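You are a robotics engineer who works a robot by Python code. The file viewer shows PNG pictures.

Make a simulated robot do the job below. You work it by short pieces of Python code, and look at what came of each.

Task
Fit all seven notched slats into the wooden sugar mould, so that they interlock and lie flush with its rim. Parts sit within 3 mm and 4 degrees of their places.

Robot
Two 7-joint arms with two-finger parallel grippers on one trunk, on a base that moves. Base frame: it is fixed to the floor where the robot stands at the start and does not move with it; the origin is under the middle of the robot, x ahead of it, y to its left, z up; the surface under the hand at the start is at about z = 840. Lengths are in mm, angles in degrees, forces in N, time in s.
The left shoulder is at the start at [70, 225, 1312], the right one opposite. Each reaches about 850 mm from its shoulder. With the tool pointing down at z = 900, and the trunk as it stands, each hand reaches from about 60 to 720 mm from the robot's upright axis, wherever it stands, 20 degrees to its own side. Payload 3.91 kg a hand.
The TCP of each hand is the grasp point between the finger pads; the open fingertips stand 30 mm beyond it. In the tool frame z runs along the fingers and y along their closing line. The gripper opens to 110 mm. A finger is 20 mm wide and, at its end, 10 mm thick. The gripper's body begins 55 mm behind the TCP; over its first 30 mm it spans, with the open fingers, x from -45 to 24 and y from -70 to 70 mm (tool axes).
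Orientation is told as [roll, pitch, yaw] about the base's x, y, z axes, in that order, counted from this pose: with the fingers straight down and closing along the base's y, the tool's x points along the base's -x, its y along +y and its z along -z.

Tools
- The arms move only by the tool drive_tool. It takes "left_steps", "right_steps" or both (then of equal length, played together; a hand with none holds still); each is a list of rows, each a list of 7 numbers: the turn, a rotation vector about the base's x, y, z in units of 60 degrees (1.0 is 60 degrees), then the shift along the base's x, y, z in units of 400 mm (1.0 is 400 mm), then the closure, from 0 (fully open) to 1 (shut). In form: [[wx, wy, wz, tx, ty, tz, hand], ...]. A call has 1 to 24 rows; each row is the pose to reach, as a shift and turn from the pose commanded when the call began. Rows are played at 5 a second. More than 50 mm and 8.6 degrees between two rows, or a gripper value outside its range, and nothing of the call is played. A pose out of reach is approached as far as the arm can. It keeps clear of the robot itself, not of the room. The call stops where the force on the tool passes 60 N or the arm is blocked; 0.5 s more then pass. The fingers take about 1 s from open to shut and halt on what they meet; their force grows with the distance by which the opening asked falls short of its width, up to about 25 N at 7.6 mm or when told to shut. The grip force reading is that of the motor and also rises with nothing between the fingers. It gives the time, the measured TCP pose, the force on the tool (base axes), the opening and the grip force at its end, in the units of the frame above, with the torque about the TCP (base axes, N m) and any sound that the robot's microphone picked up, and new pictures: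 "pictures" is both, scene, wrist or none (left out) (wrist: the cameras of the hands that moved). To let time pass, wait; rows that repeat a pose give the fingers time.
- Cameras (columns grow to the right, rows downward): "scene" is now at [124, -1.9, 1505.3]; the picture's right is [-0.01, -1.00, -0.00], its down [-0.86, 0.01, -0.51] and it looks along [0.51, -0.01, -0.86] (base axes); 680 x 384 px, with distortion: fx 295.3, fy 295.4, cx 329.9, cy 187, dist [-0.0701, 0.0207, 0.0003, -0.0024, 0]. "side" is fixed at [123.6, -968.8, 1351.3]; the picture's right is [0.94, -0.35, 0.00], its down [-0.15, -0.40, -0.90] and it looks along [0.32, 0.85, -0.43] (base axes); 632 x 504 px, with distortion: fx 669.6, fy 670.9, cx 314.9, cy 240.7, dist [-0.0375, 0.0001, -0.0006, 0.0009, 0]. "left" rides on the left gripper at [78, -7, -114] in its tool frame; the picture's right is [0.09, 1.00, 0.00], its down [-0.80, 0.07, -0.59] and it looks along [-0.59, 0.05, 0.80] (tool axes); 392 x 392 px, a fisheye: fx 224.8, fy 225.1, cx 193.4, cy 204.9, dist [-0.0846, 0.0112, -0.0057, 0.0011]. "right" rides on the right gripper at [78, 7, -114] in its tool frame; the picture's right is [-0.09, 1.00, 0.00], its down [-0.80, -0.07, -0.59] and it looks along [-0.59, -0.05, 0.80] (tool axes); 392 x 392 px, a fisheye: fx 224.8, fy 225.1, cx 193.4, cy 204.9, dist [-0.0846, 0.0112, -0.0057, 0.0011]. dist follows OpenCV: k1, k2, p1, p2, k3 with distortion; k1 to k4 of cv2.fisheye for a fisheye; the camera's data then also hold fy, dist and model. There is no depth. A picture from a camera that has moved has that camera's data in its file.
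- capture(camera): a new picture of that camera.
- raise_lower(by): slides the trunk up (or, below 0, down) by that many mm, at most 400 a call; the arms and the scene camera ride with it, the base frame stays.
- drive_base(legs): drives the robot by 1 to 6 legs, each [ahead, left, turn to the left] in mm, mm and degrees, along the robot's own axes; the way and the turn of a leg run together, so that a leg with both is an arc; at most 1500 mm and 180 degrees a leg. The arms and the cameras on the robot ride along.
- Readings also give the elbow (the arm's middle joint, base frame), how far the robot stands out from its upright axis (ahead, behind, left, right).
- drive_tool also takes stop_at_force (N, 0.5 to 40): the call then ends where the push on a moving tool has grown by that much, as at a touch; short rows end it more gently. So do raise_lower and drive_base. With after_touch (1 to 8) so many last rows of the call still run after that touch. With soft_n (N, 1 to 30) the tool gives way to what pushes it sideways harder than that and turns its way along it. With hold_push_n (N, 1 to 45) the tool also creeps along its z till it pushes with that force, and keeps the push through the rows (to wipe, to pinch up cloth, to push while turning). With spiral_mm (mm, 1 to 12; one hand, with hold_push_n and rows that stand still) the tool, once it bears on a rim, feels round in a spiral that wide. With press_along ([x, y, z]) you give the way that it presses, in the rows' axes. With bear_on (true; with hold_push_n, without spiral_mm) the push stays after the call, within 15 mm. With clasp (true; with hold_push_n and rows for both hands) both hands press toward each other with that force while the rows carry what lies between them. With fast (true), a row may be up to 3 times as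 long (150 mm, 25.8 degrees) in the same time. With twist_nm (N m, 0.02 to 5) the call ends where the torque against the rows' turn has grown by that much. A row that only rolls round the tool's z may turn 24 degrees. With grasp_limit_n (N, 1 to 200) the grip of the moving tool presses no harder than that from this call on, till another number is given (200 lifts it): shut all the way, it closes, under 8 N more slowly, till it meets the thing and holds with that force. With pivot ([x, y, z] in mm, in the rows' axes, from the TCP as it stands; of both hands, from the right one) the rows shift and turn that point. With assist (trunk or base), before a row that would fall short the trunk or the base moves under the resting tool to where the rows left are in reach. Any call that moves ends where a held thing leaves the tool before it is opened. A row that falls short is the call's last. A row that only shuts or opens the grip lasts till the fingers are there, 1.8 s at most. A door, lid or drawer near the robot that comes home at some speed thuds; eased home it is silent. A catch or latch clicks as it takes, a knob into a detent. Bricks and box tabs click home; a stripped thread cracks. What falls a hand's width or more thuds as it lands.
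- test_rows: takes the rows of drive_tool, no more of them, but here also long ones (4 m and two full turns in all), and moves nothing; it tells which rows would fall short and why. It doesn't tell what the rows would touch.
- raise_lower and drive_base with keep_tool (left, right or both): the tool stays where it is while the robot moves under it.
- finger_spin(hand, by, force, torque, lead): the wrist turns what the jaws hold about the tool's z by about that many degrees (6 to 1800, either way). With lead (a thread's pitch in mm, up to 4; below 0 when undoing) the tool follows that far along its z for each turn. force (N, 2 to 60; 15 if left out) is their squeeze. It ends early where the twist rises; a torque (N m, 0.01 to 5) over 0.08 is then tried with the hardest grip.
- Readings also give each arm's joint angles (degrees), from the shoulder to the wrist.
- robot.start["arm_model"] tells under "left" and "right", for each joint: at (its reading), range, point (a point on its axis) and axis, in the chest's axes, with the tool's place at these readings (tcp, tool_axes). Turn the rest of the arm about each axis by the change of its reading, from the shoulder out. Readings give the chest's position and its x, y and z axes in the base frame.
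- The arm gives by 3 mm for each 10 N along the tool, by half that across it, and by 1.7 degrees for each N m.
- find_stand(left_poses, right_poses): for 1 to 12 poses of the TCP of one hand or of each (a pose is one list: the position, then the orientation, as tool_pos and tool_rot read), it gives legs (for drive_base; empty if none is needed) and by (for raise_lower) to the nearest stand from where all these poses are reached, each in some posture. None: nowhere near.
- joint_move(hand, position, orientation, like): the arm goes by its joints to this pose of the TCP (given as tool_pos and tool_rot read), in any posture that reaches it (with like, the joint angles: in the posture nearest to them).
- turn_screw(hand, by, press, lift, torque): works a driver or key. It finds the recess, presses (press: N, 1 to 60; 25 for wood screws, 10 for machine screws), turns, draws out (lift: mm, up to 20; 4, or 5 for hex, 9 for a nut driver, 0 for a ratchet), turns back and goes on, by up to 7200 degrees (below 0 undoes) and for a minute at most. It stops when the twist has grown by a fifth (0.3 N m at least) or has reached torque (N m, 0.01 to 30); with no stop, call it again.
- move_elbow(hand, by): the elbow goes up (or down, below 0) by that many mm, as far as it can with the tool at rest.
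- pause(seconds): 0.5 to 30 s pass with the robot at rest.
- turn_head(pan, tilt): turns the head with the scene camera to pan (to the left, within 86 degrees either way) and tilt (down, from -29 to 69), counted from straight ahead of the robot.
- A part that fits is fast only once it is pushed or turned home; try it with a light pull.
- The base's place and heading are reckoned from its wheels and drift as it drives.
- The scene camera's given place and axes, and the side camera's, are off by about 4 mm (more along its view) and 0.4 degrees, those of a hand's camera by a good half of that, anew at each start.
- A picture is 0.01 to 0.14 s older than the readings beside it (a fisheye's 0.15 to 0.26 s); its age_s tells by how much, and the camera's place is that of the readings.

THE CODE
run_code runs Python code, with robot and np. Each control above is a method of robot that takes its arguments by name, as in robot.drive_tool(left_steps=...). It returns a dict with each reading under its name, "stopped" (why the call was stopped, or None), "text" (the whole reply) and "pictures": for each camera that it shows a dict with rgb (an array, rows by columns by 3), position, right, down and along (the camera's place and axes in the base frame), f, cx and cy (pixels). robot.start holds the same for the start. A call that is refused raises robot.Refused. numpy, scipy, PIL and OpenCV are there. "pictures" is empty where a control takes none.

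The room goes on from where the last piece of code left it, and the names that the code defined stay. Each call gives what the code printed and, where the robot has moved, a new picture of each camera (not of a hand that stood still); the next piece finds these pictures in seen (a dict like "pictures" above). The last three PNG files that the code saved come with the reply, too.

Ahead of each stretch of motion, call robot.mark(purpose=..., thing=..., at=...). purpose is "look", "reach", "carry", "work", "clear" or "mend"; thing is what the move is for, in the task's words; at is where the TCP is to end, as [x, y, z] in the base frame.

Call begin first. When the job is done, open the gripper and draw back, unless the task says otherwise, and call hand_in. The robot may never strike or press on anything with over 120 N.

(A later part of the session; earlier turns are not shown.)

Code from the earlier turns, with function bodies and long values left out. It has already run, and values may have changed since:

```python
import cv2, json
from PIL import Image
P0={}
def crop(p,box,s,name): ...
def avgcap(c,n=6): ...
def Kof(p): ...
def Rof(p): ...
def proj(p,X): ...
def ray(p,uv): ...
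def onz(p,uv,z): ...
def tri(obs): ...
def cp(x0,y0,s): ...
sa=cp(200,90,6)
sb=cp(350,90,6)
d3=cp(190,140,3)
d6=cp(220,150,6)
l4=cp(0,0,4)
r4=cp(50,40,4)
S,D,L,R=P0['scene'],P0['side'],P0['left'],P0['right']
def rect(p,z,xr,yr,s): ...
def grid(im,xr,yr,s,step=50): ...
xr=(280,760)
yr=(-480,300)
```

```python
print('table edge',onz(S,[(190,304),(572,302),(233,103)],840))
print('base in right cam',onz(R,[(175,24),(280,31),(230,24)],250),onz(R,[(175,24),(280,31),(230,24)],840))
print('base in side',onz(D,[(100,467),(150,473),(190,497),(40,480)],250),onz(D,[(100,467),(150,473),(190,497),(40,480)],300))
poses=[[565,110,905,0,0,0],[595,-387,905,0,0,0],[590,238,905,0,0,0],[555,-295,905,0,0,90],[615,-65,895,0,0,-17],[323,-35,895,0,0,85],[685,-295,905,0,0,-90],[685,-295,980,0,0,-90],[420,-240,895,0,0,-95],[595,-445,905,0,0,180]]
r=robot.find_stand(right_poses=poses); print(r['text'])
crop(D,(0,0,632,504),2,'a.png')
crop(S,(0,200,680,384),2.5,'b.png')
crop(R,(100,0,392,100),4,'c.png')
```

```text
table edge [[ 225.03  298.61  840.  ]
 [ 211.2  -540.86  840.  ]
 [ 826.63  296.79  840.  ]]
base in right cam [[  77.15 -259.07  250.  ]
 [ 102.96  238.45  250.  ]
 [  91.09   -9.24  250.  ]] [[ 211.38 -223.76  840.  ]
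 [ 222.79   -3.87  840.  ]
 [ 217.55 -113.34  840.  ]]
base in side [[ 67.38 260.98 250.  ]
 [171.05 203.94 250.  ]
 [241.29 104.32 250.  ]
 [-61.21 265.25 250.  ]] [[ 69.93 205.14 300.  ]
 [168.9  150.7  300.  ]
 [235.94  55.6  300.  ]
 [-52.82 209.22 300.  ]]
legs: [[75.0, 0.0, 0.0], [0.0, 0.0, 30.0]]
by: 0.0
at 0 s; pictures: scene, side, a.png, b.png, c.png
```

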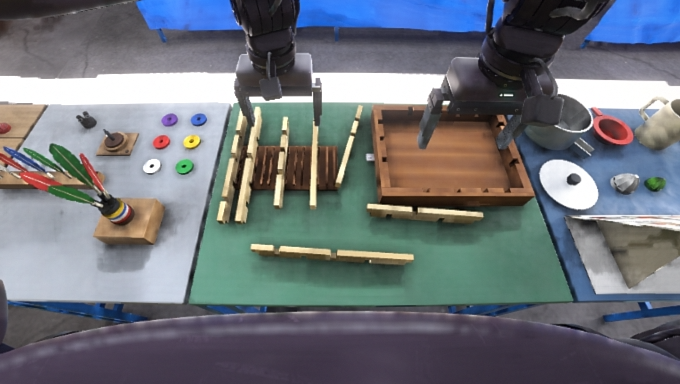

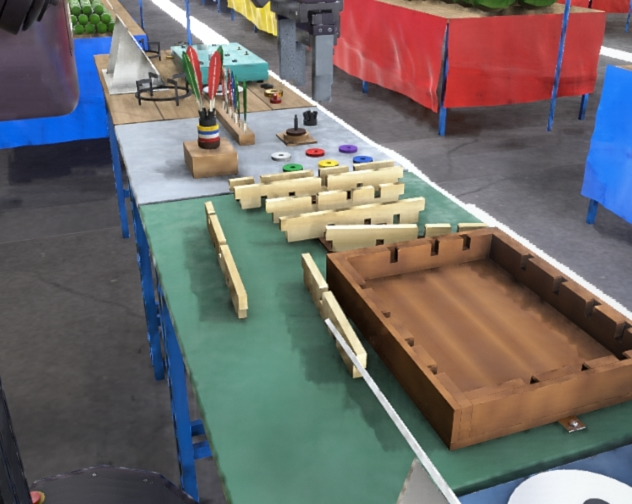

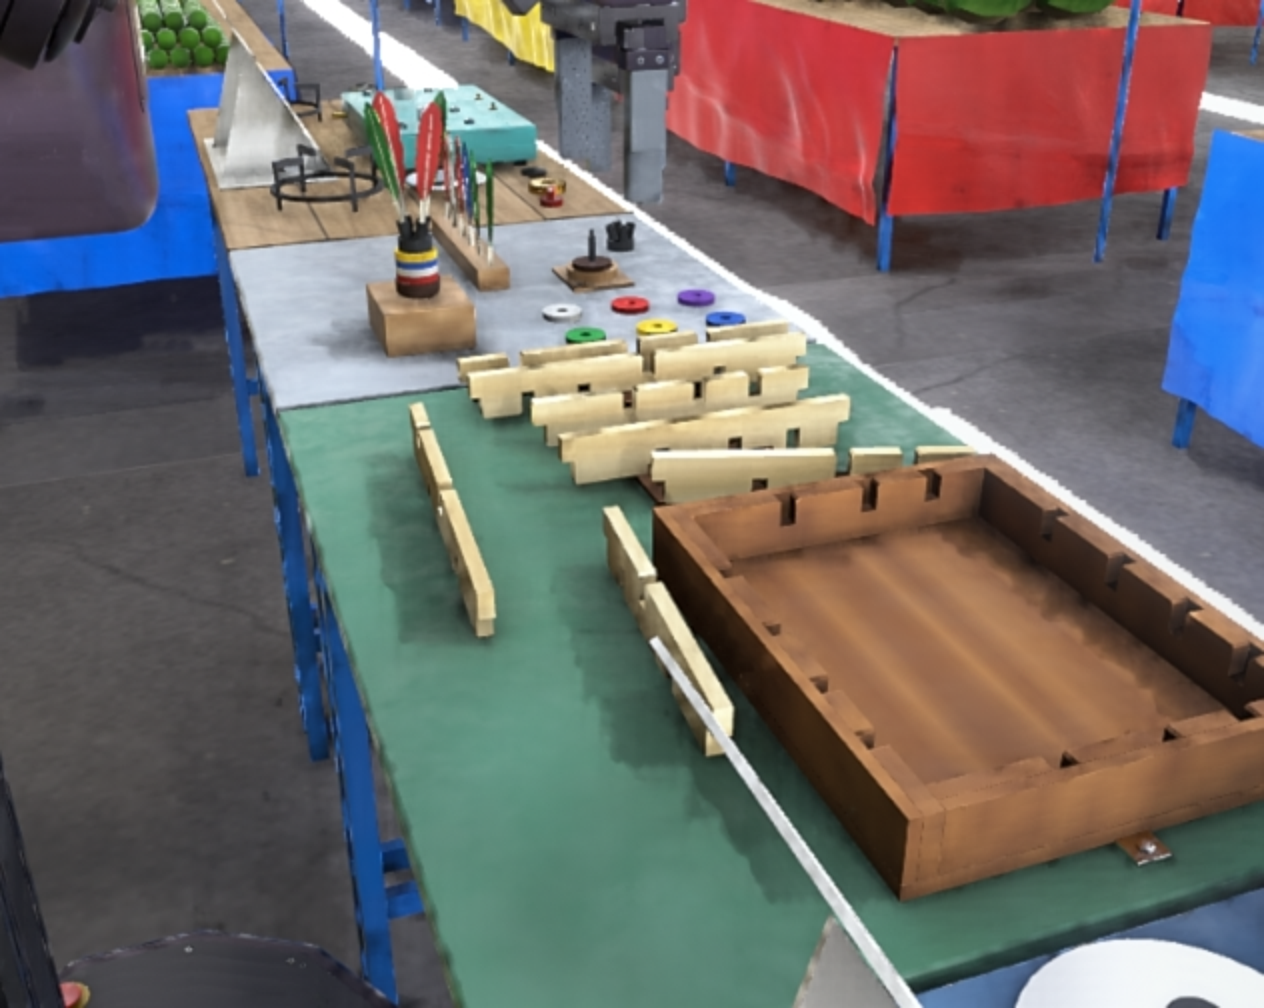

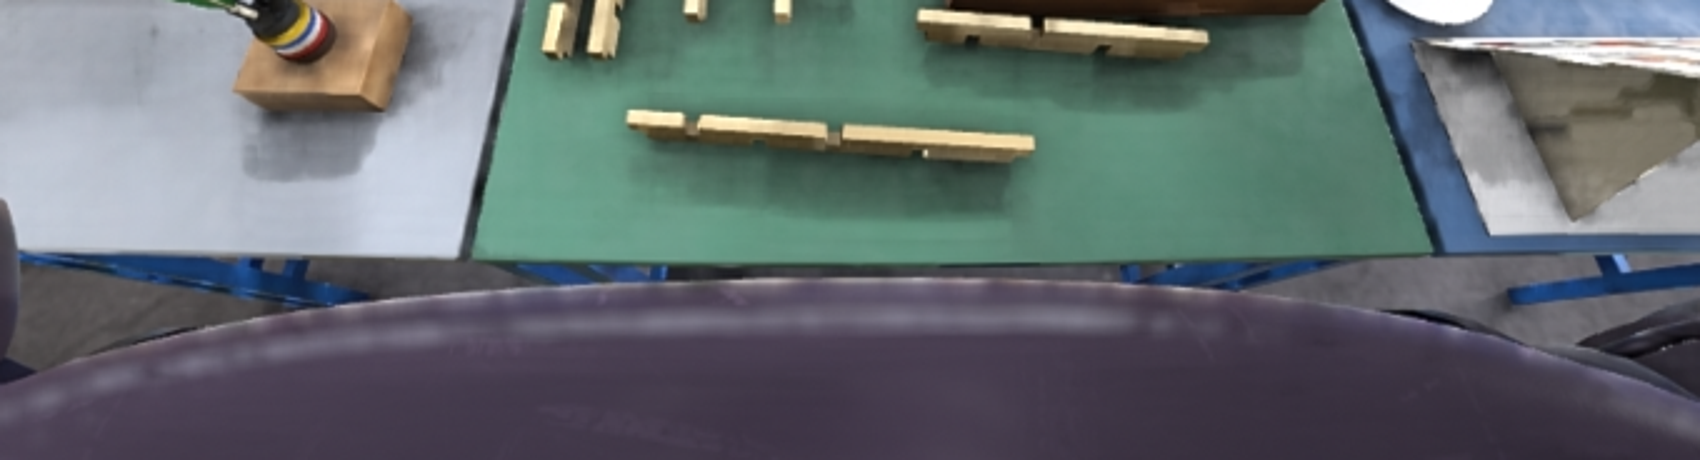

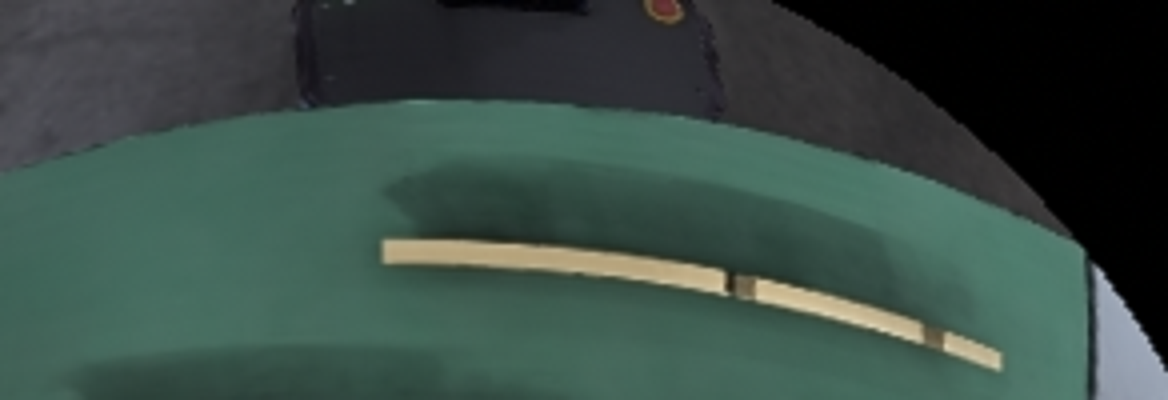

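```python
from scipy.spatial.transform import Rotation as Ro
from scipy.optimize import least_squares
def Rz(a): return Ro.from_euler('z',a,degrees=True).as_matrix()
st=robot.start
p0=np.array(st['right_tool_pos'])
way=[('C',[565,110,905],0),('Cup',[565,110,990],0),('Cp',[595,-387,990],0),('Cp',[595,-387,905],0),('A',[550,238,990],0),('A',[550,238,905],0),('Ap',[555,-340,990],90),('Ap',[555,-340,905],90),('E',[615,-65,895],-17),('Ep',[595,-243,905],0),('G',[323,-35,990],85),('G',[323,-35,895],85),('G',[323,-35,990],85),('Gp',[685,-295,990],270),('Gp',[685,-295,905],270),('F',[420,-240,895],265),('Fp',[595,-445,905],180),('B',[550,195,990],180),('B',[550,195,905],180),('Bp',[625,-340,905],270),('D',[565,28,905],180),('Dp',[595,-320,905],180)]
for th in (20,30,40):
    rows=[[0,0,(y-th)/60,*((Rz(-th)@np.array(p)-p0)/400),0.7] for n,p,y in way]
    for a,b in ((0,10),(10,22)):
        try: print(th,a,robot.test_rows(right_steps=rows[a:b])['text'])
        except Exception as e: print(th,e)
```

```text
20 0 right hand would fall short: row 1, 2, 3, 5, 6, 7, 9, 10 (row 1: joint 1, 2 at its end (1 is at the shoulder); short by 190.0 mm and 11.0 degrees; another posture of the arm reaches the last pose; with assist the robot looks for a place from which the rows are in reach)
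20 10 right hand would fall short: row 2, 3, 5, 6, 8, 9, 10, 11, 12 (row 2: joint 1, 2 at its end (1 is at the shoulder); short by 80.0 mm and 0.0 degrees; another posture of the arm reaches the last pose; with assist the robot looks for a place from which the rows are in reach)
30 0 right hand would fall short: row 1, 2, 3, 5, 6, 7, 9, 10 (row 1: joint 1, 2, 7 at its end (1 is at the shoulder); short by 112.0 mm and 11.0 degrees; another posture of the arm reaches the last pose; with assist the robot looks for a place from which the rows are in reach)
30 10 right hand would fall short: row 1, 2, 3, 5, 8, 9, 10, 11, 12 (row 1: joint 1, 4 at its end (1 is at the shoulder); short by 48.0 mm and 11.0 degrees; another posture of the arm reaches the last pose; with assist the robot looks for a place from which the rows are in reach)
40 0 right hand would fall short: row 1, 2, 3, 5, 6, 7 (row 1: joint 1, 7 at its end (1 is at the shoulder); short by 95.0 mm and 12.0 degrees; another posture of the arm reaches the last pose; with assist the robot looks for a place from which the rows are in reach)
40 10 right hand would fall short: row 1, 2, 3, 4, 8, 9, 10 (row 1: joint 4, 5 at its end (1 is at the shoulder); short by 119.0 mm and 20.0 degrees; another posture of the arm reaches the last pose; with assist the robot looks for a place from which the rows are in reach)
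at 0 s; pictures: scene, side
```

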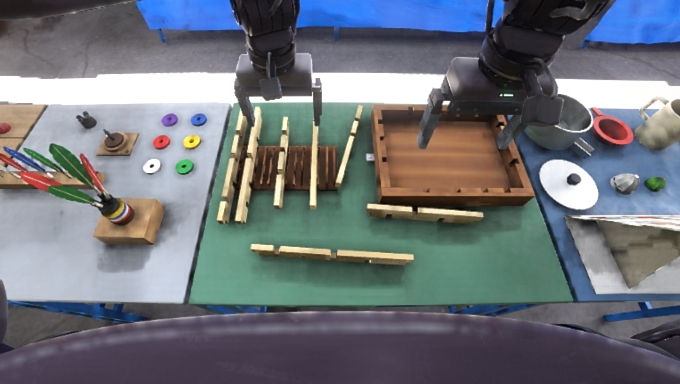

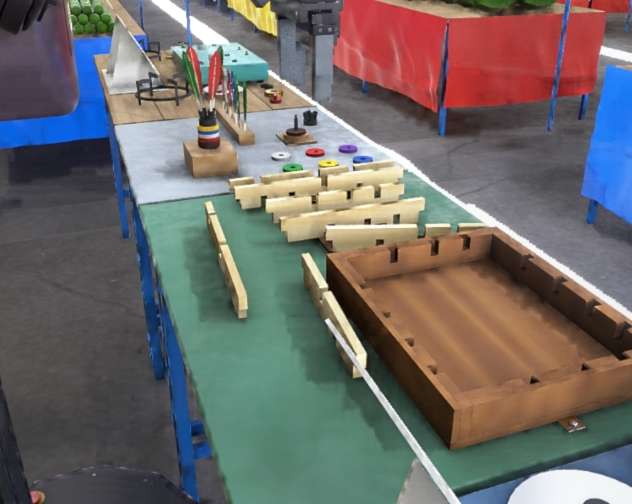

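```python
AM=robot.start['arm_model']
def fk(q,side='right',allp=False):
    m=AM[side]; Rr=np.eye(3); t=np.zeros(3); pts=[]
    for i in range(7):
        a=np.array(m['axis'][i]);a=a/np.linalg.norm(a);p=np.array(m['point'][i])
        pts.append(Rr@p+t)
        Ri=cv2.Rodrigues(a*np.radians(q[i]-m['at'][i]))[0]
        t=Rr@(p-Ri@p)+t; Rr=Rr@Ri
    P=Rr@np.array(m['tcp'])+t; T=Rr@np.array(m['tool_axes']).T
    return (P,T,pts) if allp else (P,T)
T0=np.diag([-1.,1,-1])
rng_=np.array(AM['right']['range'])
def ik(P,T,q0,side='right',w=1.):
    mid=rng_.mean(1);half=(rng_[:,1]-rng_[:,0])/2
    def f(q):
        p,t=fk(q,side)
        marg=half-np.abs(q-mid)
        return np.r_[p-P,300*Ro.from_matrix(t@T.T).as_rotvec(),w*np.exp(-marg[:6]/15),0.002*(q-q0)[:6]]
    lo=rng_[:,0].copy();hi=rng_[:,1].copy();lo[6]=-720;hi[6]=720
    s=least_squares(f,np.clip(q0,lo+1e-3,hi-1e-3),bounds=(lo,hi),max_nfev=200)
    return s.x,np.linalg.norm(s.fun[:6])
np.random.seed(0)
th=30;ch=np.array([5.7,-1.2,1312.3])
P=Rz(-th)@np.array([565,110,990])-ch;T=Rz(-th)@T0
for i in range(12):
    q,e=ik(P,T,rng_[:,0]+np.random.rand(7)*(rng_[:,1]-rng_[:,0]))
    print(np.round(q),round(e,1),np.round(fk(q,allp=True)[2][3]+ch))
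```

```text
[-66. 147.  24.  56.  84. 115. -70.] 266.9 [ 311. -382. 1402.]
[  75.    6. -147.    2.   84.  115.  -71.] 120.0 [ 356. -245. 1221.]
[  24.   -0.   -6.   91.    5. -115.  391.] 0.0 [ 211. -221. 1047.]
[113. -23. 147.  81.  49.  29. 244.] 25.6 [ 334. -118. 1410.]
[ 104.   28. -124.   83.  -64.   15. -185.] 0.0 [ 337. -353. 1368.]
[ -66.  147.   45.   95.  -53.   17. -180.] 36.4 [ 313. -377. 1407.]
[  24.   -1.   -5.   91.    3. -115.   33.] 0.0 [ 211. -218. 1047.]
[ 103.   29. -124.   83.  -65.   15. -186.] 0.0 [ 337. -355. 1366.]
[  24.   -1.   -6.   91.    3. -115.   33.] 0.0 [ 211. -218. 1047.]
[  24.   -1.   -6.   91.    3. -115.   33.] 0.0 [ 211. -218. 1047.]
[170. 147. 147. 131.  43. -94.  31.] 203.4 [  43. -380. 1056.]
[  24.   -1.   -6.   91.    4. -115.   32.] 0.0 [ 211. -220. 1047.]
at 0 s; pictures: none, as the robot has not moved
```

```python
def evalstand(th,bx,by,dz,way,verbose=True):
    q=np.array([104,28,-124,83,-64,15,175.]);worst=99
    for n,p,y in way:
        P=Rz(-th)@(np.array(p)-[bx,by,dz])-ch;T=Rz(-th)@T0
        q,e=ik(P,T,q)
        marg=((rng_[:,1]-rng_[:,0])/2-np.abs(q-rng_.mean(1)))[:6]
        worst=min(worst,marg.min()-e)
        if verbose: print(n,p,y,np.round(q),'J7',round(q[6]-y),'err',round(e,1),'marg',round(marg.min()),'elb',np.round(fk(q,allp=True)[2][3]+ch))
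    return worst
for th in (20,25,30,35,40):
    print(th,[round(evalstand(th,0,0,dz,way,False),1) for dz in (-100,-50,0,50,100)])
evalstand(30,0,0,0,way)
```

```text
20 [np.float64(-150.9), np.float64(0.2), np.float64(-0.4), np.float64(-12.3), np.float64(-27.8)]
25 [np.float64(-56.2), np.float64(-137.5), np.float64(-160.7), np.float64(5.6), np.float64(-12.2)]
30 [np.float64(-118.6), np.float64(-137.0), np.float64(-0.1), np.float64(6.0), np.float64(6.3)]
35 [np.float64(-86.5), np.float64(-75.6), np.float64(-12.7), np.float64(3.1), np.float64(10.9)]
40 [np.float64(-63.8), np.float64(-50.2), np.float64(-26.5), np.float64(0.4), np.float64(8.4)]
C [565, 110, 905] 0 [  90.   27. -121.   75.  -61.    8.  170.] J7 170 err 0.0 marg 23 elb [ 346. -345. 1305.]
Cup [565, 110, 990] 0 [ 104.   28. -125.   83.  -64.   16.  175.] J7 175 err 0.0 marg 20 elb [ 337. -353. 1368.]
Cp [595, -387, 990] 0 [ -8. 110. -31.  85. -52.  23. 118.] J7 118 err 0.0 marg 32 elb [  99. -511. 1401.]
Cp [595, -387, 905] 0 [ 13.  89. -42.  73. -62.   7. 105.] J7 105 err 0.0 marg 22 elb [  89. -525. 1298.]
A [550, 238, 990] 0 [  99.    4. -125.   58.  -65.   25.  177.] J7 177 err 0.0 marg 19 elb [ 369. -229. 1349.]
A [550, 238, 905] 0 [  86.    1. -122.   46.  -63.   19.  171.] J7 171 err 0.0 marg 21 elb [ 369. -212. 1282.]
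Ap [555, -340, 990] 90 [  8. 110. -42.  99. -55.  15. 125.] J7 35 err 0.0 marg 29 elb [  72. -511. 1406.]
Ap [555, -340, 905] 90 [-14. 102. -29.  92. -47.  10. 124.] J7 34 err 0.0 marg 37 elb [  99. -521. 1358.]
E [615, -65, 895] -17 [  86.   53. -115.   80.  -62.    3.  148.] J7 165 err 0.0 marg 22 elb [ 264. -455. 1293.]
Ep [595, -243, 905] 0 [  85.   80. -113.   87.  -63.    1.  127.] J7 127 err 0.0 marg 21 elb [ 139. -518. 1300.]
G [323, -35, 990] 85 [  96.   57. -113.  144.  -76.  -13.  204.] J7 119 err 0.1 marg 0 elb [ 247. -468. 1323.]
G [323, -35, 895] 85 [  80.   54. -120.  131.  -64.  -28.  192.] J7 107 err 0.0 marg 13 elb [ 256. -458. 1272.]
G [323, -35, 990] 85 [  96.   57. -113.  144.  -76.  -13.  204.] J7 119 err 0.1 marg 0 elb [ 247. -468. 1323.]
Gp [685, -295, 990] 270 [ 105.   71. -126.   62.  -72.   15.  112.] J7 -158 err 0.0 marg 12 elb [ 184. -503. 1331.]
Gp [685, -295, 905] 270 [  85.   66. -117.   55.  -62.   16.  113.] J7 -157 err 0.0 marg 22 elb [ 205. -493. 1292.]
F [420, -240, 895] 265 [ 56. 101. -97. 122. -52. -15. 136.] J7 -129 err 0.0 marg 22 elb [  40. -524. 1331.]
Fp [595, -445, 905] 180 [ 60.  89. -92.  64. -60.  13.  98.] J7 -82 err 0.0 marg 24 elb [  90. -525. 1301.]
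B [550, 195, 990] 180 [ 101.   13. -124.   70.  -64.   21.  179.] J7 -1 err 0.0 marg 20 elb [ 363. -276. 1361.]
B [550, 195, 905] 180 [  88.   11. -121.   60.  -61.   14.  173.] J7 -7 err 0.0 marg 23 elb [ 368. -265. 1296.]
Bp [625, -340, 905] 270 [  83.   82. -112.   71.  -62.    8.  111.] J7 -159 err 0.0 marg 22 elb [ 130. -520. 1298.]
D [565, 28, 905] 180 [  91.   42. -119.   86.  -61.    2.  165.] J7 -15 err 0.0 marg 23 elb [ 305. -413. 1306.]
Dp [595, -320, 905] 180 [  79.   87. -107.   81.  -62.    3.  116.] J7 -64 err 0.0 marg 22 elb [ 106. -524. 1300.]
at 0 s; pictures: none, as the robot has not moved
```

```python
tgt=Rz(-30)@np.array([600,110,1060.])
q,e=ik(tgt-ch,Rz(150)@T0,np.array([104,28,-124,83,-64,15,-5.])); print(q,e,tgt)
VIEWS=[]
def addview(c,r,tag,epoch,n=6):
    p=avgcap(c,n); p['cam']=c;p['tag']=tag;p['epoch']=epoch
    h='left' if c=='left' else 'right'
    p['tcp']=np.array(r[h+'_tool_pos']);p['rot']=np.array(r[h+'_tool_rot']);p['width']=r[h+'_width']
    VIEWS.append(p);return p
for c in ['scene','side','left','right']: addview(c,robot.start,'start',0)
robot.mark(purpose='reach',thing='first notched slat',at=list(map(float,tgt)))
r=robot.joint_move(hand='right',position=list(map(float,tgt)),orientation=[0,0,150],like=list(map(float,q)))
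print(r['text'])
```

```text
[ 112.71   25.83 -128.39   77.63  -66.84   25.92   -9.85] 0.001550605674680314 [ 574.62 -204.74 1060.  ]
time: 6.1
left_tool_pos: [505.9, 73.8, 1118.2]
left_tool_rot: [0.2, 0.1, -0.1]
left_force: [-0.7, -0.3, 0.2]
left_wrist_torque: [-0.01, 0.01, 0.01]
left_width: 110.0
left_finger_force: 0.1
left_joint angles: [109.6, 21.1, -103.7, 89.4, -83.8, 18.1, 157.1]
left_elbow: [341.4, 313.5, 1404.6]
right_tool_pos: [574.0, -204.9, 1059.7]
right_tool_rot: [0.0, -0.2, 150.1]
right_force: [0.1, -0.6, 0.0]
right_wrist_torque: [-0.01, 0.02, 0.01]
right_width: 110.1
right_finger_force: 0.0
right_joint angles: [112.2, 27.6, -125.5, 79.0, -69.2, 23.8, -10.4]
right_elbow: [328.3, -351.2, 1405.0]
trunk travel left (down, up): [-807.0, 133.0]
robot x, y, heading: [0.2, -1.1, 0.3]
stands out: [665.0, 265.0, 385.0, 432.0]
chest position: [6.0, -0.2, 1312.5]
chest axes: [[1.0, 0.0, -0.0049], [0.0, 1.0, 0.0005], [0.0049, -0.0005, 1.0]]
head pan, tilt: [-0.7, 59.4]
at 6 s; pictures: scene, right, side
```

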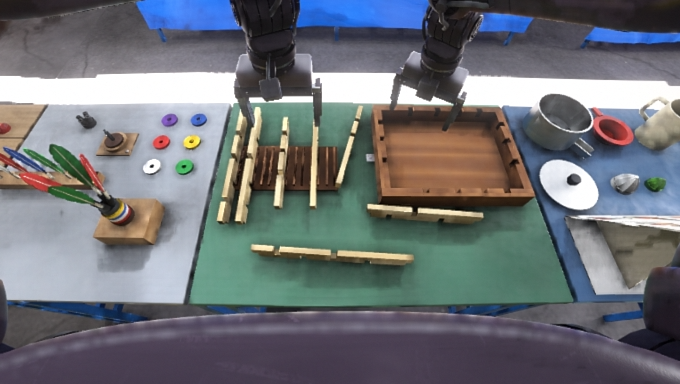

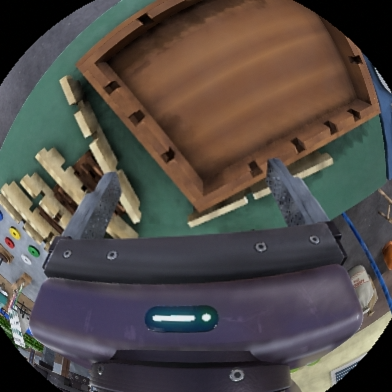

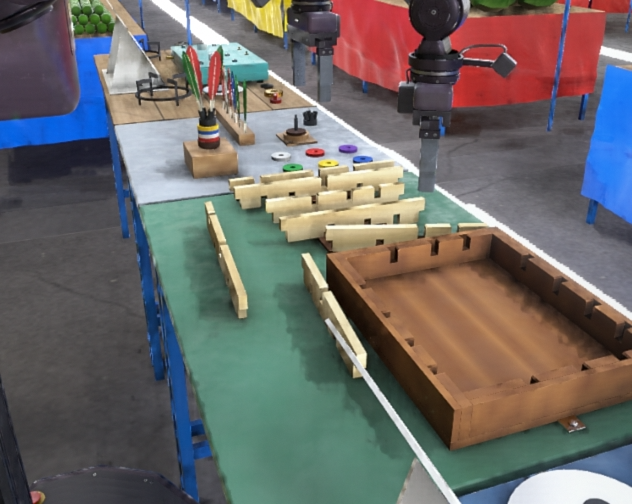

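```python
for c in ['scene','side','right']:
    p=addview(c,r,'v1',0); print({k:v for k,v in p.items() if k in('position','right','down','along')})
crop(VIEWS[-1],(0,0,392,250),4,'a.png')
crop(VIEWS[-3],(350,90,550,230),8,'b.png')
crop(VIEWS[-2],(300,215,632,455),5,'c.png')
print('feather',tri([(S,(52,145)),(D,(190,46))]))
def Tof(rot): return Ro.from_euler('xyz',rot,degrees=True).as_matrix()@T0
for p in VIEWS:
    if p['cam'] in('left','right'):
        T=Tof(p['rot']); print(p['cam'],T.T@(p['position']-p['tcp']),np.round(Rof(p)@T,4).tolist())
```

```text
{'position': array([ 125.4,   -1.6, 1505.9]), 'right': array([-0.01, -1.  , -0.  ]), 'down': array([-0.86,  0.01, -0.5 ]), 'along': array([ 0.5 , -0.01, -0.86])}
{'position': array([ 123.6, -968.8, 1351.3]), 'right': array([ 0.94, -0.35,  0.  ]), 'down': array([-0.15, -0.4 , -0.9 ]), 'along': array([ 0.32,  0.85, -0.43])}
{'position': array([ 639.1, -249.8, 1173.3]), 'right': array([-0.57, -0.82,  0.  ]), 'down': array([-0.66,  0.46,  0.6 ]), 'along': array([-0.49,  0.34, -0.8 ])}
feather (array([ 395.79,  436.63, 1138.27]), [array([ 0.9, 14.5]), array([ 8.5, -7.3])])
left [  76.99   -6.84 -114.11] [[0.09, 0.9959, 0.0029], [-0.801, 0.0741, -0.594], [-0.5918, 0.0511, 0.8045]]
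right [  77.41    7.46 -112.5 ] [[-0.0863, 0.9963, 0.0009], [-0.8008, -0.0688, -0.595], [-0.5927, -0.0521, 0.8037]]
right [  78.42    6.47 -113.87] [[-0.0874, 0.9962, -0.0008], [-0.8009, -0.0707, -0.5946], [-0.5924, -0.0513, 0.804]]
at 6 s; pictures: a.png, b.png, c.png
```

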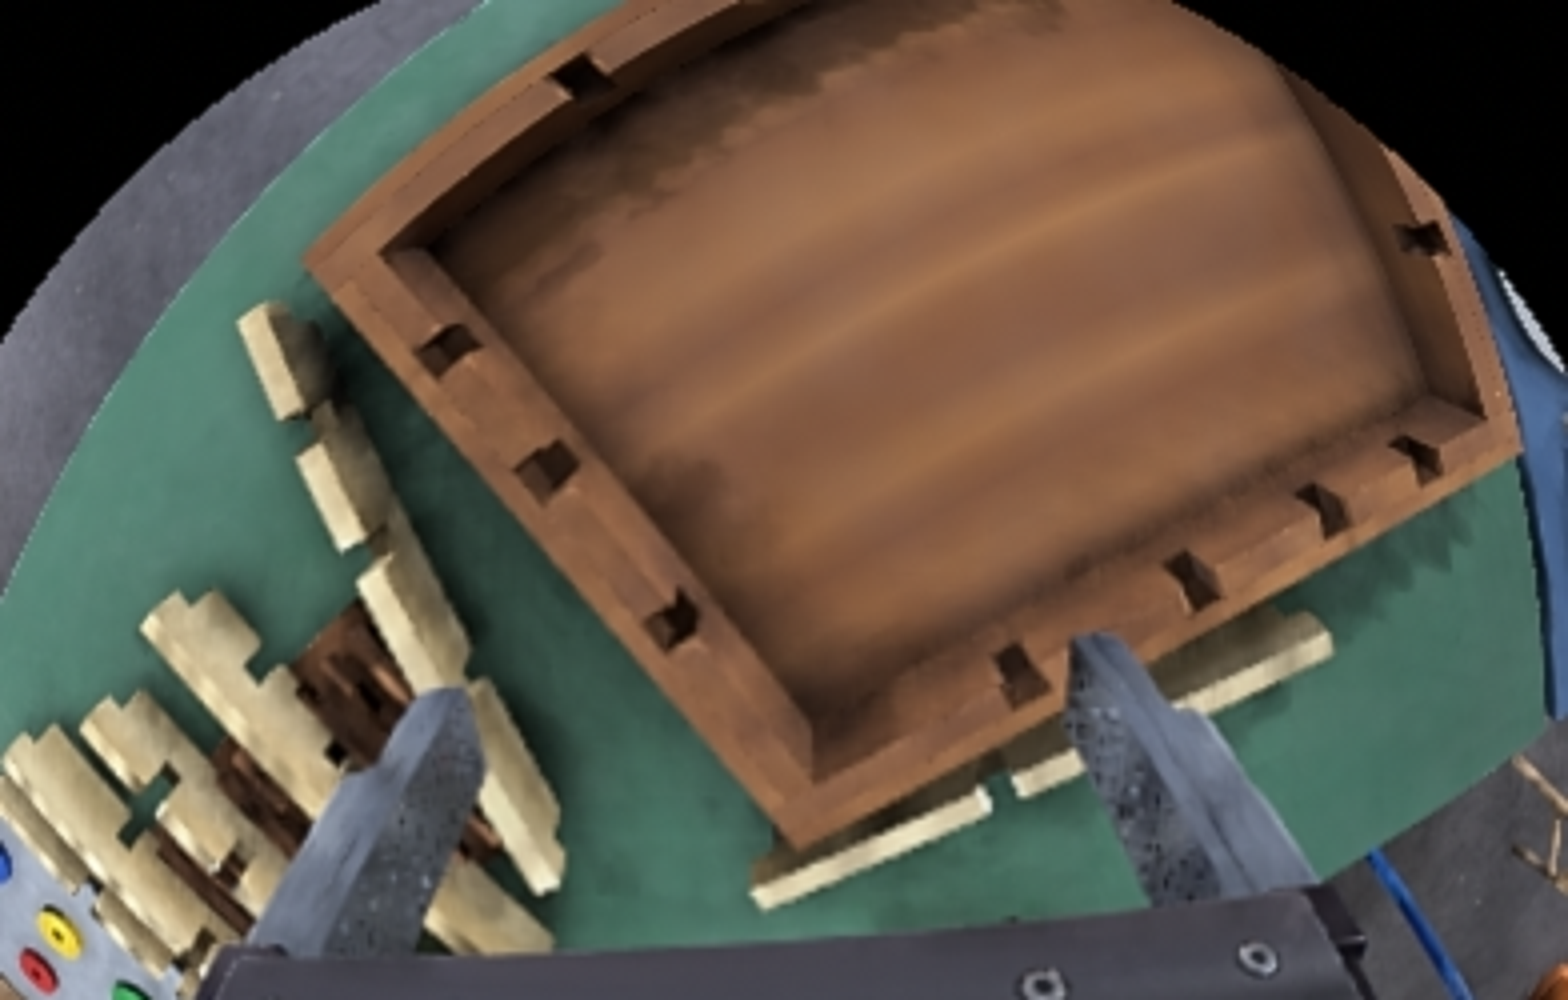

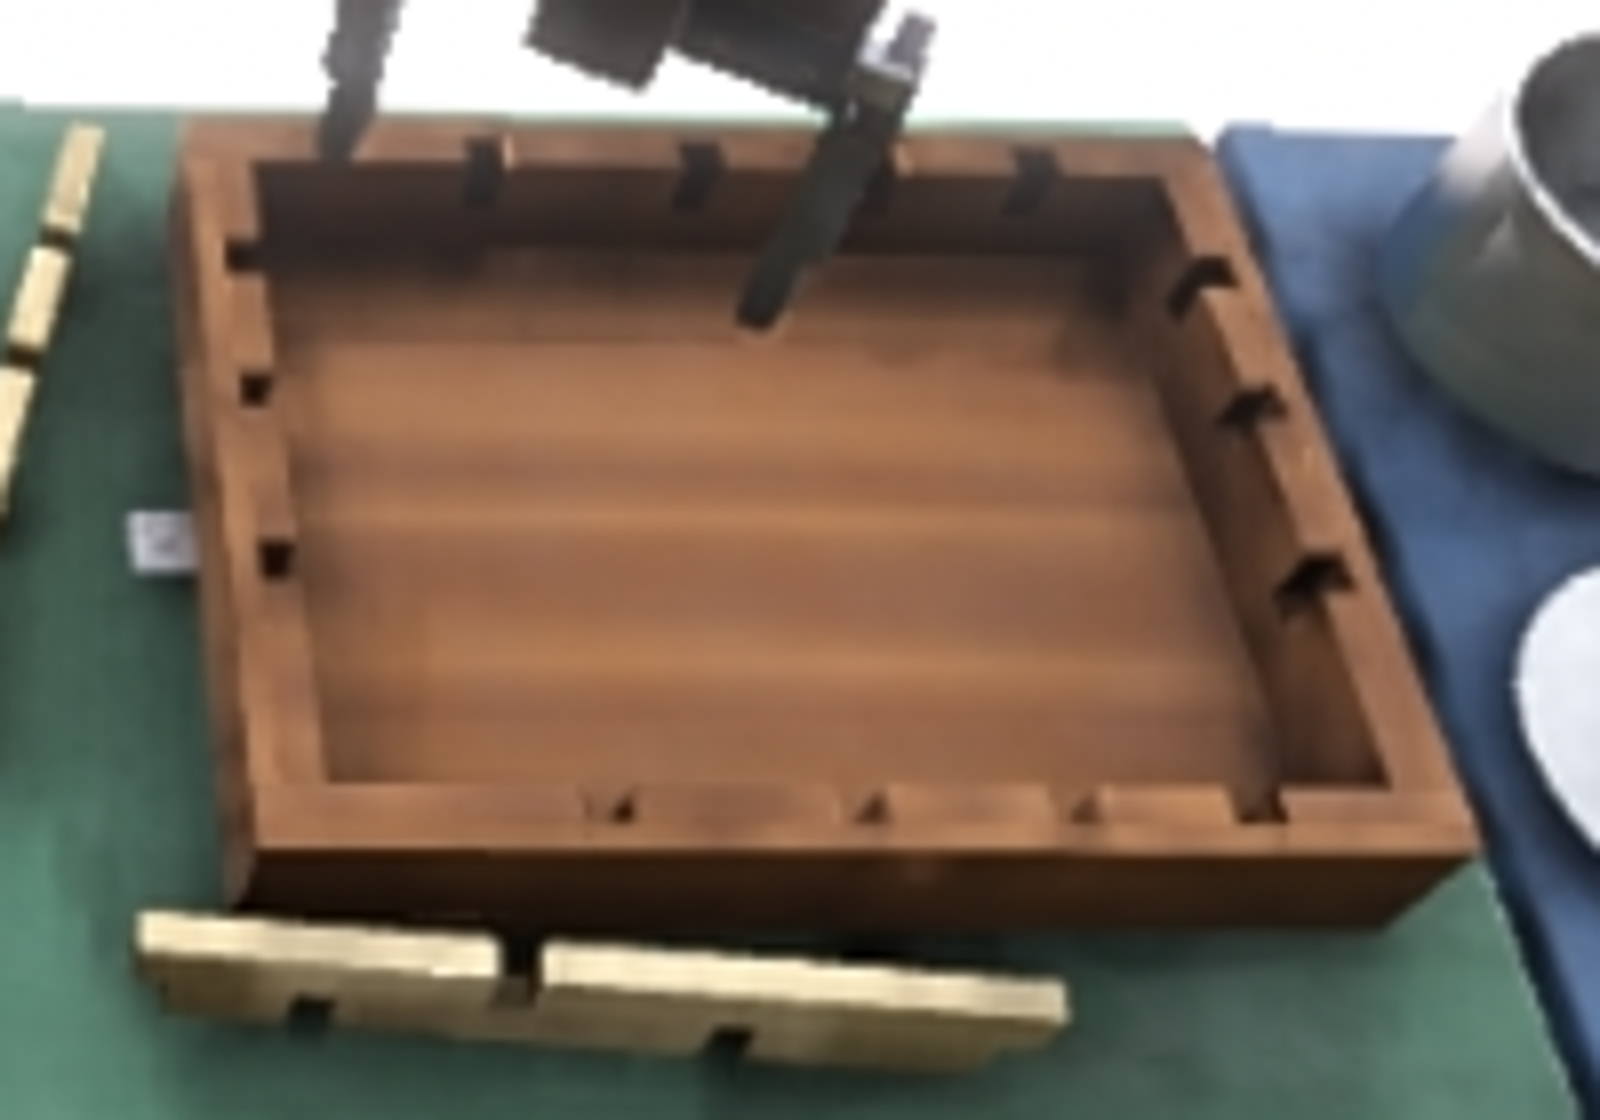

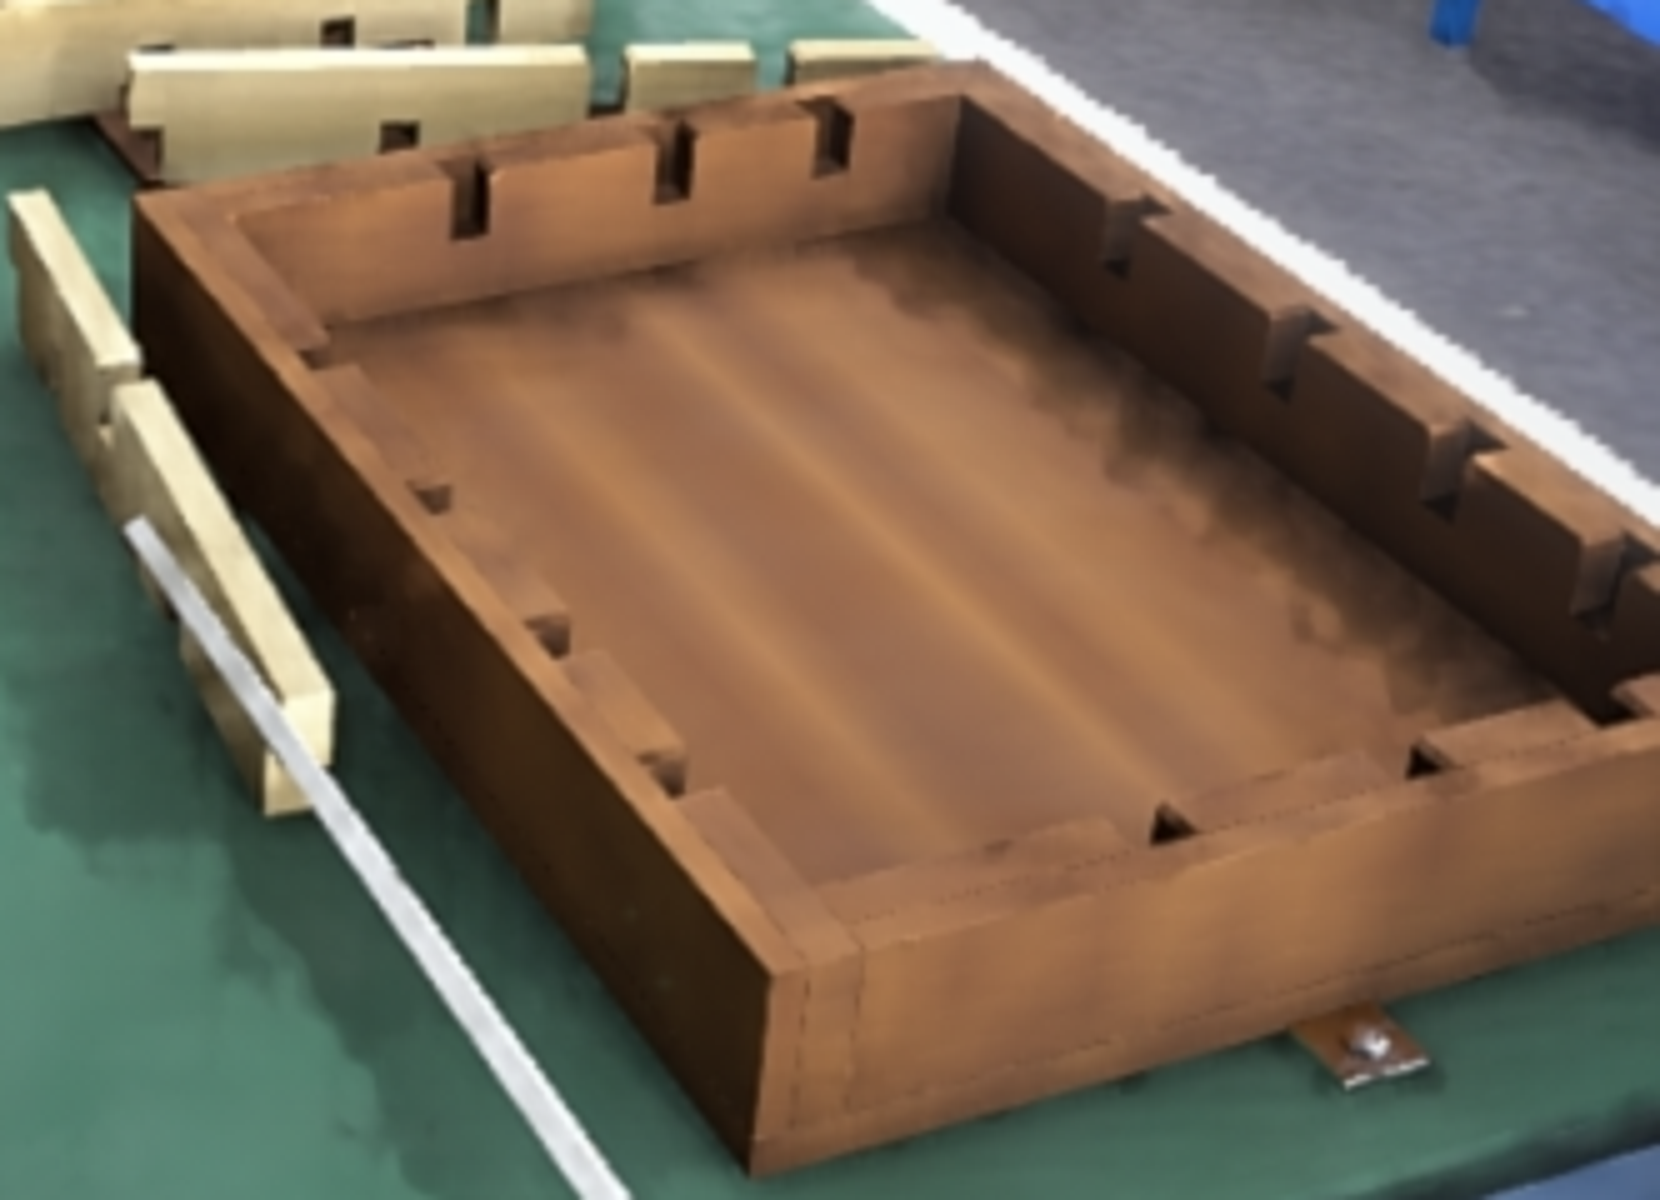

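```python
crop(S,(0,120,180,260),7,'a.png')
crop(D,(160,30,280,190),7,'b.png')
crop(L,(272,40,392,200),7,'c.png')
print(tri([(S,(120,213)),(D,(209,141))]),tri([(S,(104,203)),(D,(207,113))]))
for z in (1000,1050,1100): print(z,onz(S,[(52,145),(83,153),(22,172),(25,148)],z),onz(D,[(190,46),(220,46),(184,50)],z))
```

```text
(array([410.72, 474.28, 908.91]), [array([ 0., -0.]), array([-0.,  0.])]) (array([406.22, 466.43, 973.7 ]), [array([ 0.2, -1.4]), array([-1.2,  0.6])])
1000 [[ 539.09  623.76 1000.  ]
 [ 514.53  539.53 1000.  ]
 [ 466.29  655.62 1000.  ]
 [ 531.88  683.99 1000.  ]] [[ 516.7  1209.9  1000.  ]
 [ 605.63 1174.11 1000.  ]
 [ 485.15 1142.72 1000.  ]]
1050 [[ 498.01  561.85 1050.  ]
 [ 475.88  485.96 1050.  ]
 [ 432.42  590.56 1050.  ]
 [ 491.52  616.12 1050.  ]] [[ 460.75  899.81 1050.  ]
 [ 537.02  869.11 1050.  ]
 [ 433.69  842.19 1050.  ]]
1100 [[ 456.94  499.94 1100.  ]
 [ 437.24  432.38 1100.  ]
 [ 398.55  525.5  1100.  ]
 [ 451.16  548.25 1100.  ]] [[ 404.8   589.72 1100.  ]
 [ 468.42  564.12 1100.  ]
 [ 382.23  541.66 1100.  ]]
at 6 s; pictures: a.png, b.png, c.png
```

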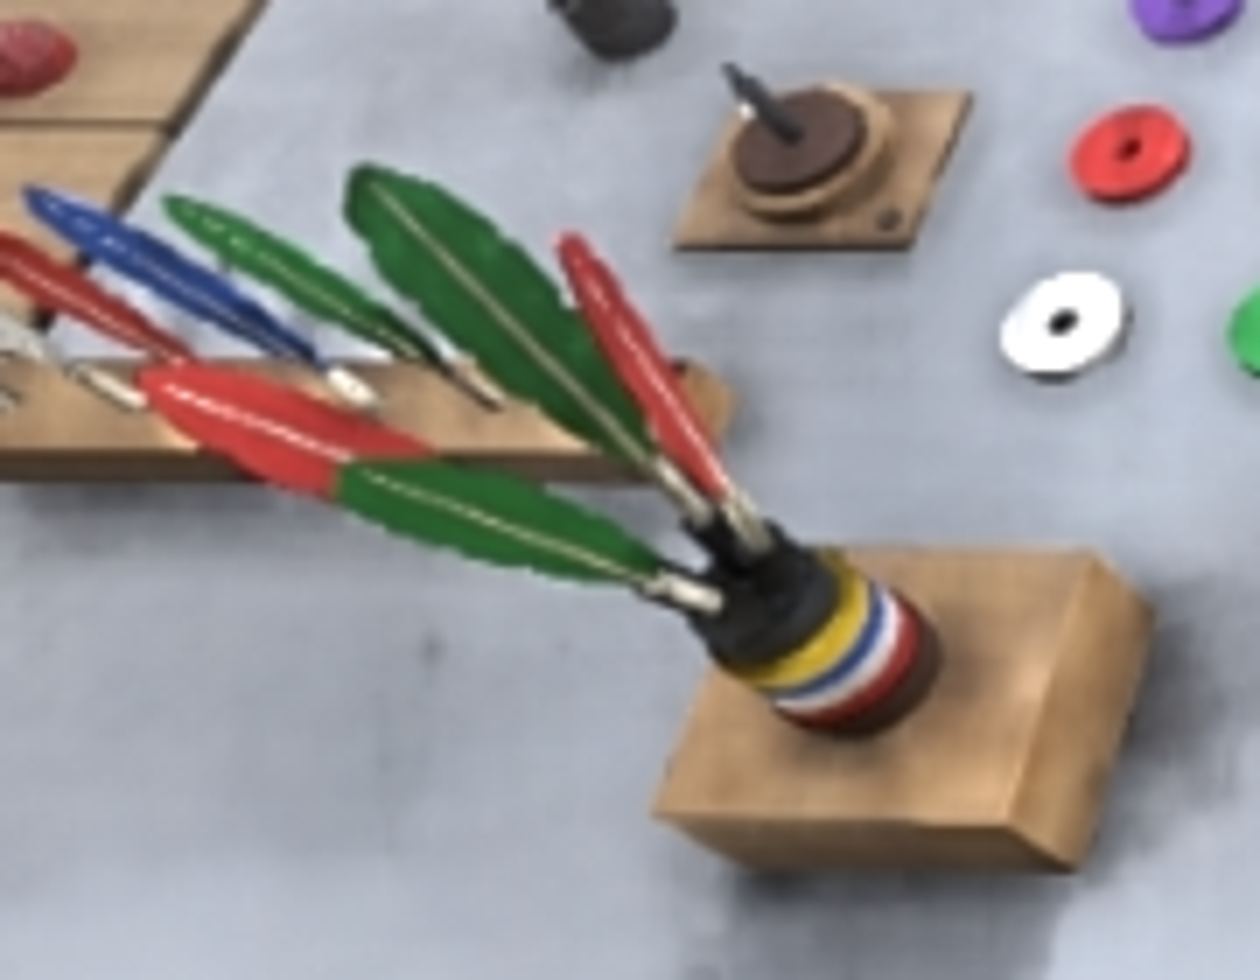

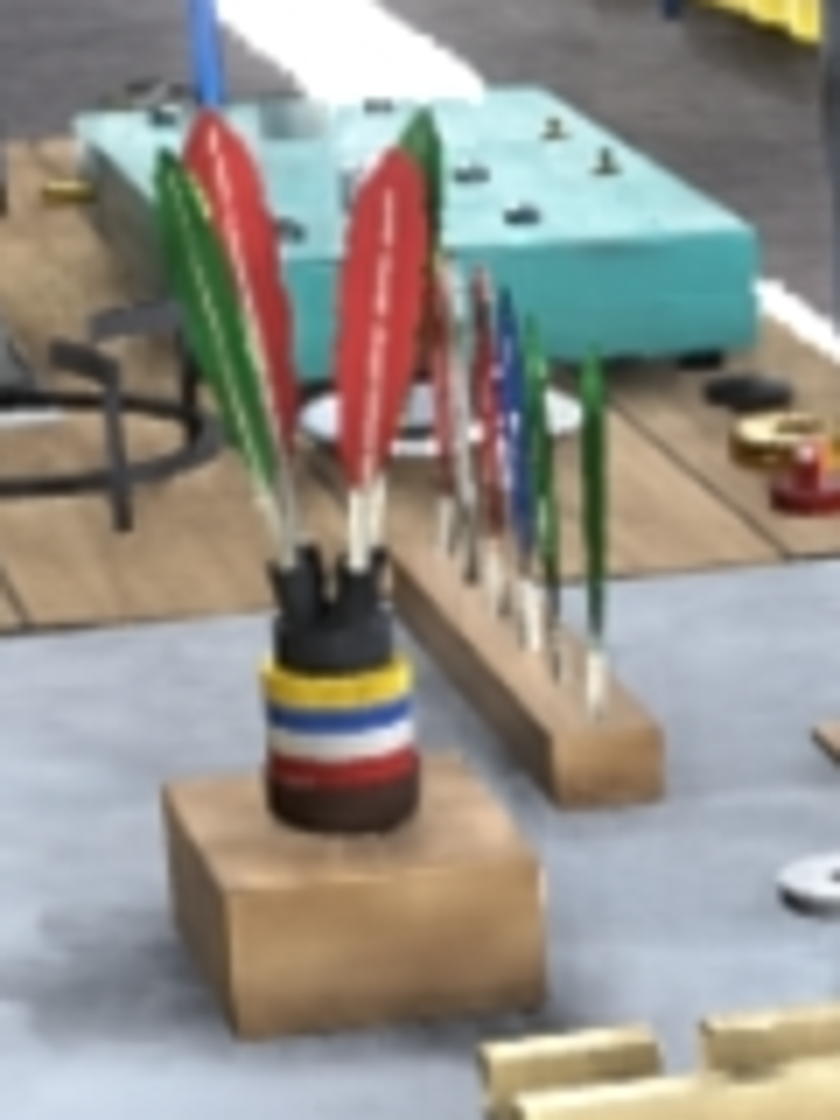

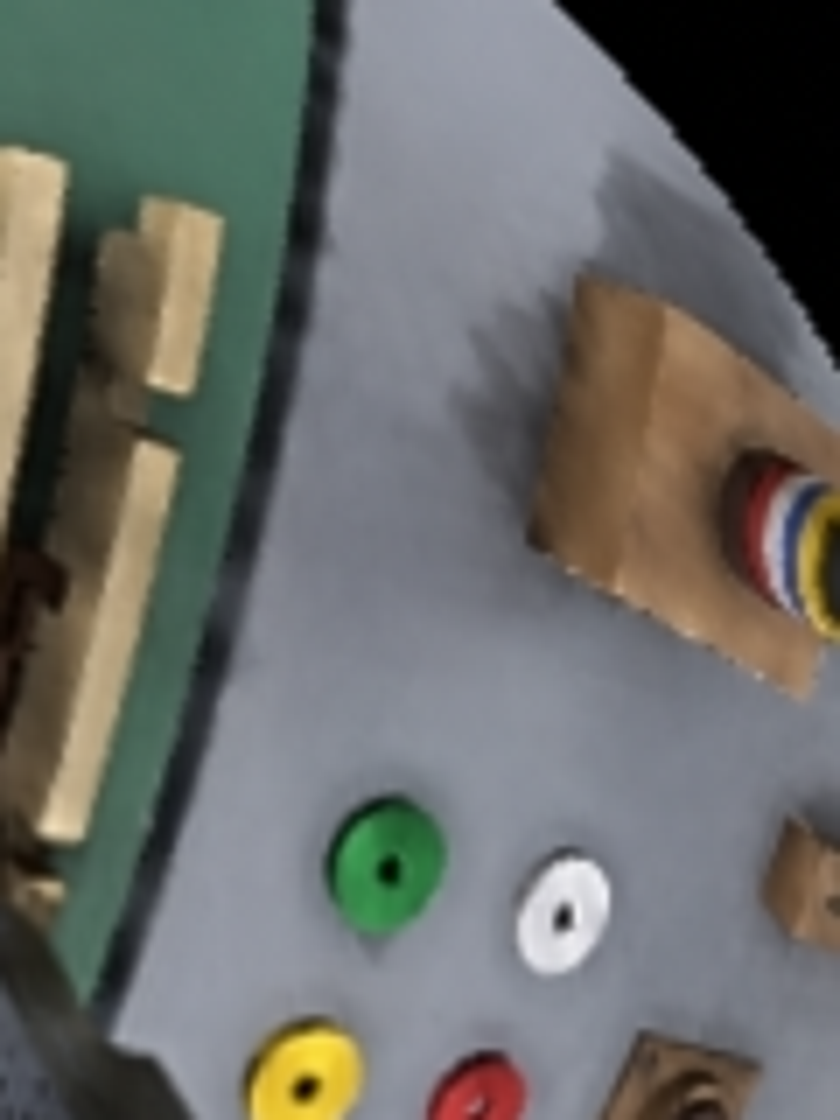

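```python
print('card',tri([(S,(566,216)),(D,(326,320))]))
robot.mark(purpose='reach',thing='first notched slat',at=[600,110,1100])
r=robot.raise_lower(by=40)
r=robot.drive_base(legs=[[0,0,30]]); print(r['stopped'])
robot.mark(purpose='look',thing='slats and sugar mould',at=[600,110,1100])
r=robot.turn_head(pan=-38,tilt=57)
print(r['text'])
for c in ['scene','side','right','left']: addview(c,r,'v2',1)
crop(VIEWS[-2],(0,0,392,250),4,'a.png')
crop(VIEWS[-1],(0,0,392,250),4,'b.png')
```

```text
card (array([ 335.33, -455.78, 1007.81]), [array([0. , 4.5]), array([ 7.6, -4.6])])
None
time: 10.8
left_tool_pos: [398.8, 321.3, 1156.9]
left_tool_rot: [0.1, 0.1, 30.5]
left_force: [0.4, -0.3, 0.3]
left_wrist_torque: [0.05, 0.03, -0.02]
left_width: 110.0
left_finger_force: 0.1
left_joint angles: [109.6, 21.1, -103.5, 89.3, -84.0, 18.1, 157.0]
left_elbow: [132.7, 444.9, 1444.1]
right_tool_pos: [600.3, 116.3, 1099.9]
right_tool_rot: [0.0, -0.2, -179.3]
right_force: [-0.4, -0.3, 0.8]
right_wrist_torque: [0.01, -0.01, 0.01]
right_width: 110.1
right_finger_force: 0.0
right_joint angles: [112.5, 27.5, -125.8, 79.0, -69.0, 24.1, -10.4]
right_elbow: [459.7, -135.1, 1446.3]
trunk travel left (down, up): [-847.0, 93.0]
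robot x, y, heading: [-2.8, -1.2, 30.9]
stands out: [665.0, 265.0, 385.0, 431.0]
chest position: [6.2, 3.2, 1351.9]
chest axes: [[0.8603, 0.5097, -0.005], [-0.5097, 0.8604, 0.0005], [0.0046, 0.0021, 1.0]]
head pan, tilt: [-38.1, 57.0]
at 11 s; pictures: scene, right, left, side, a.png, b.png
```

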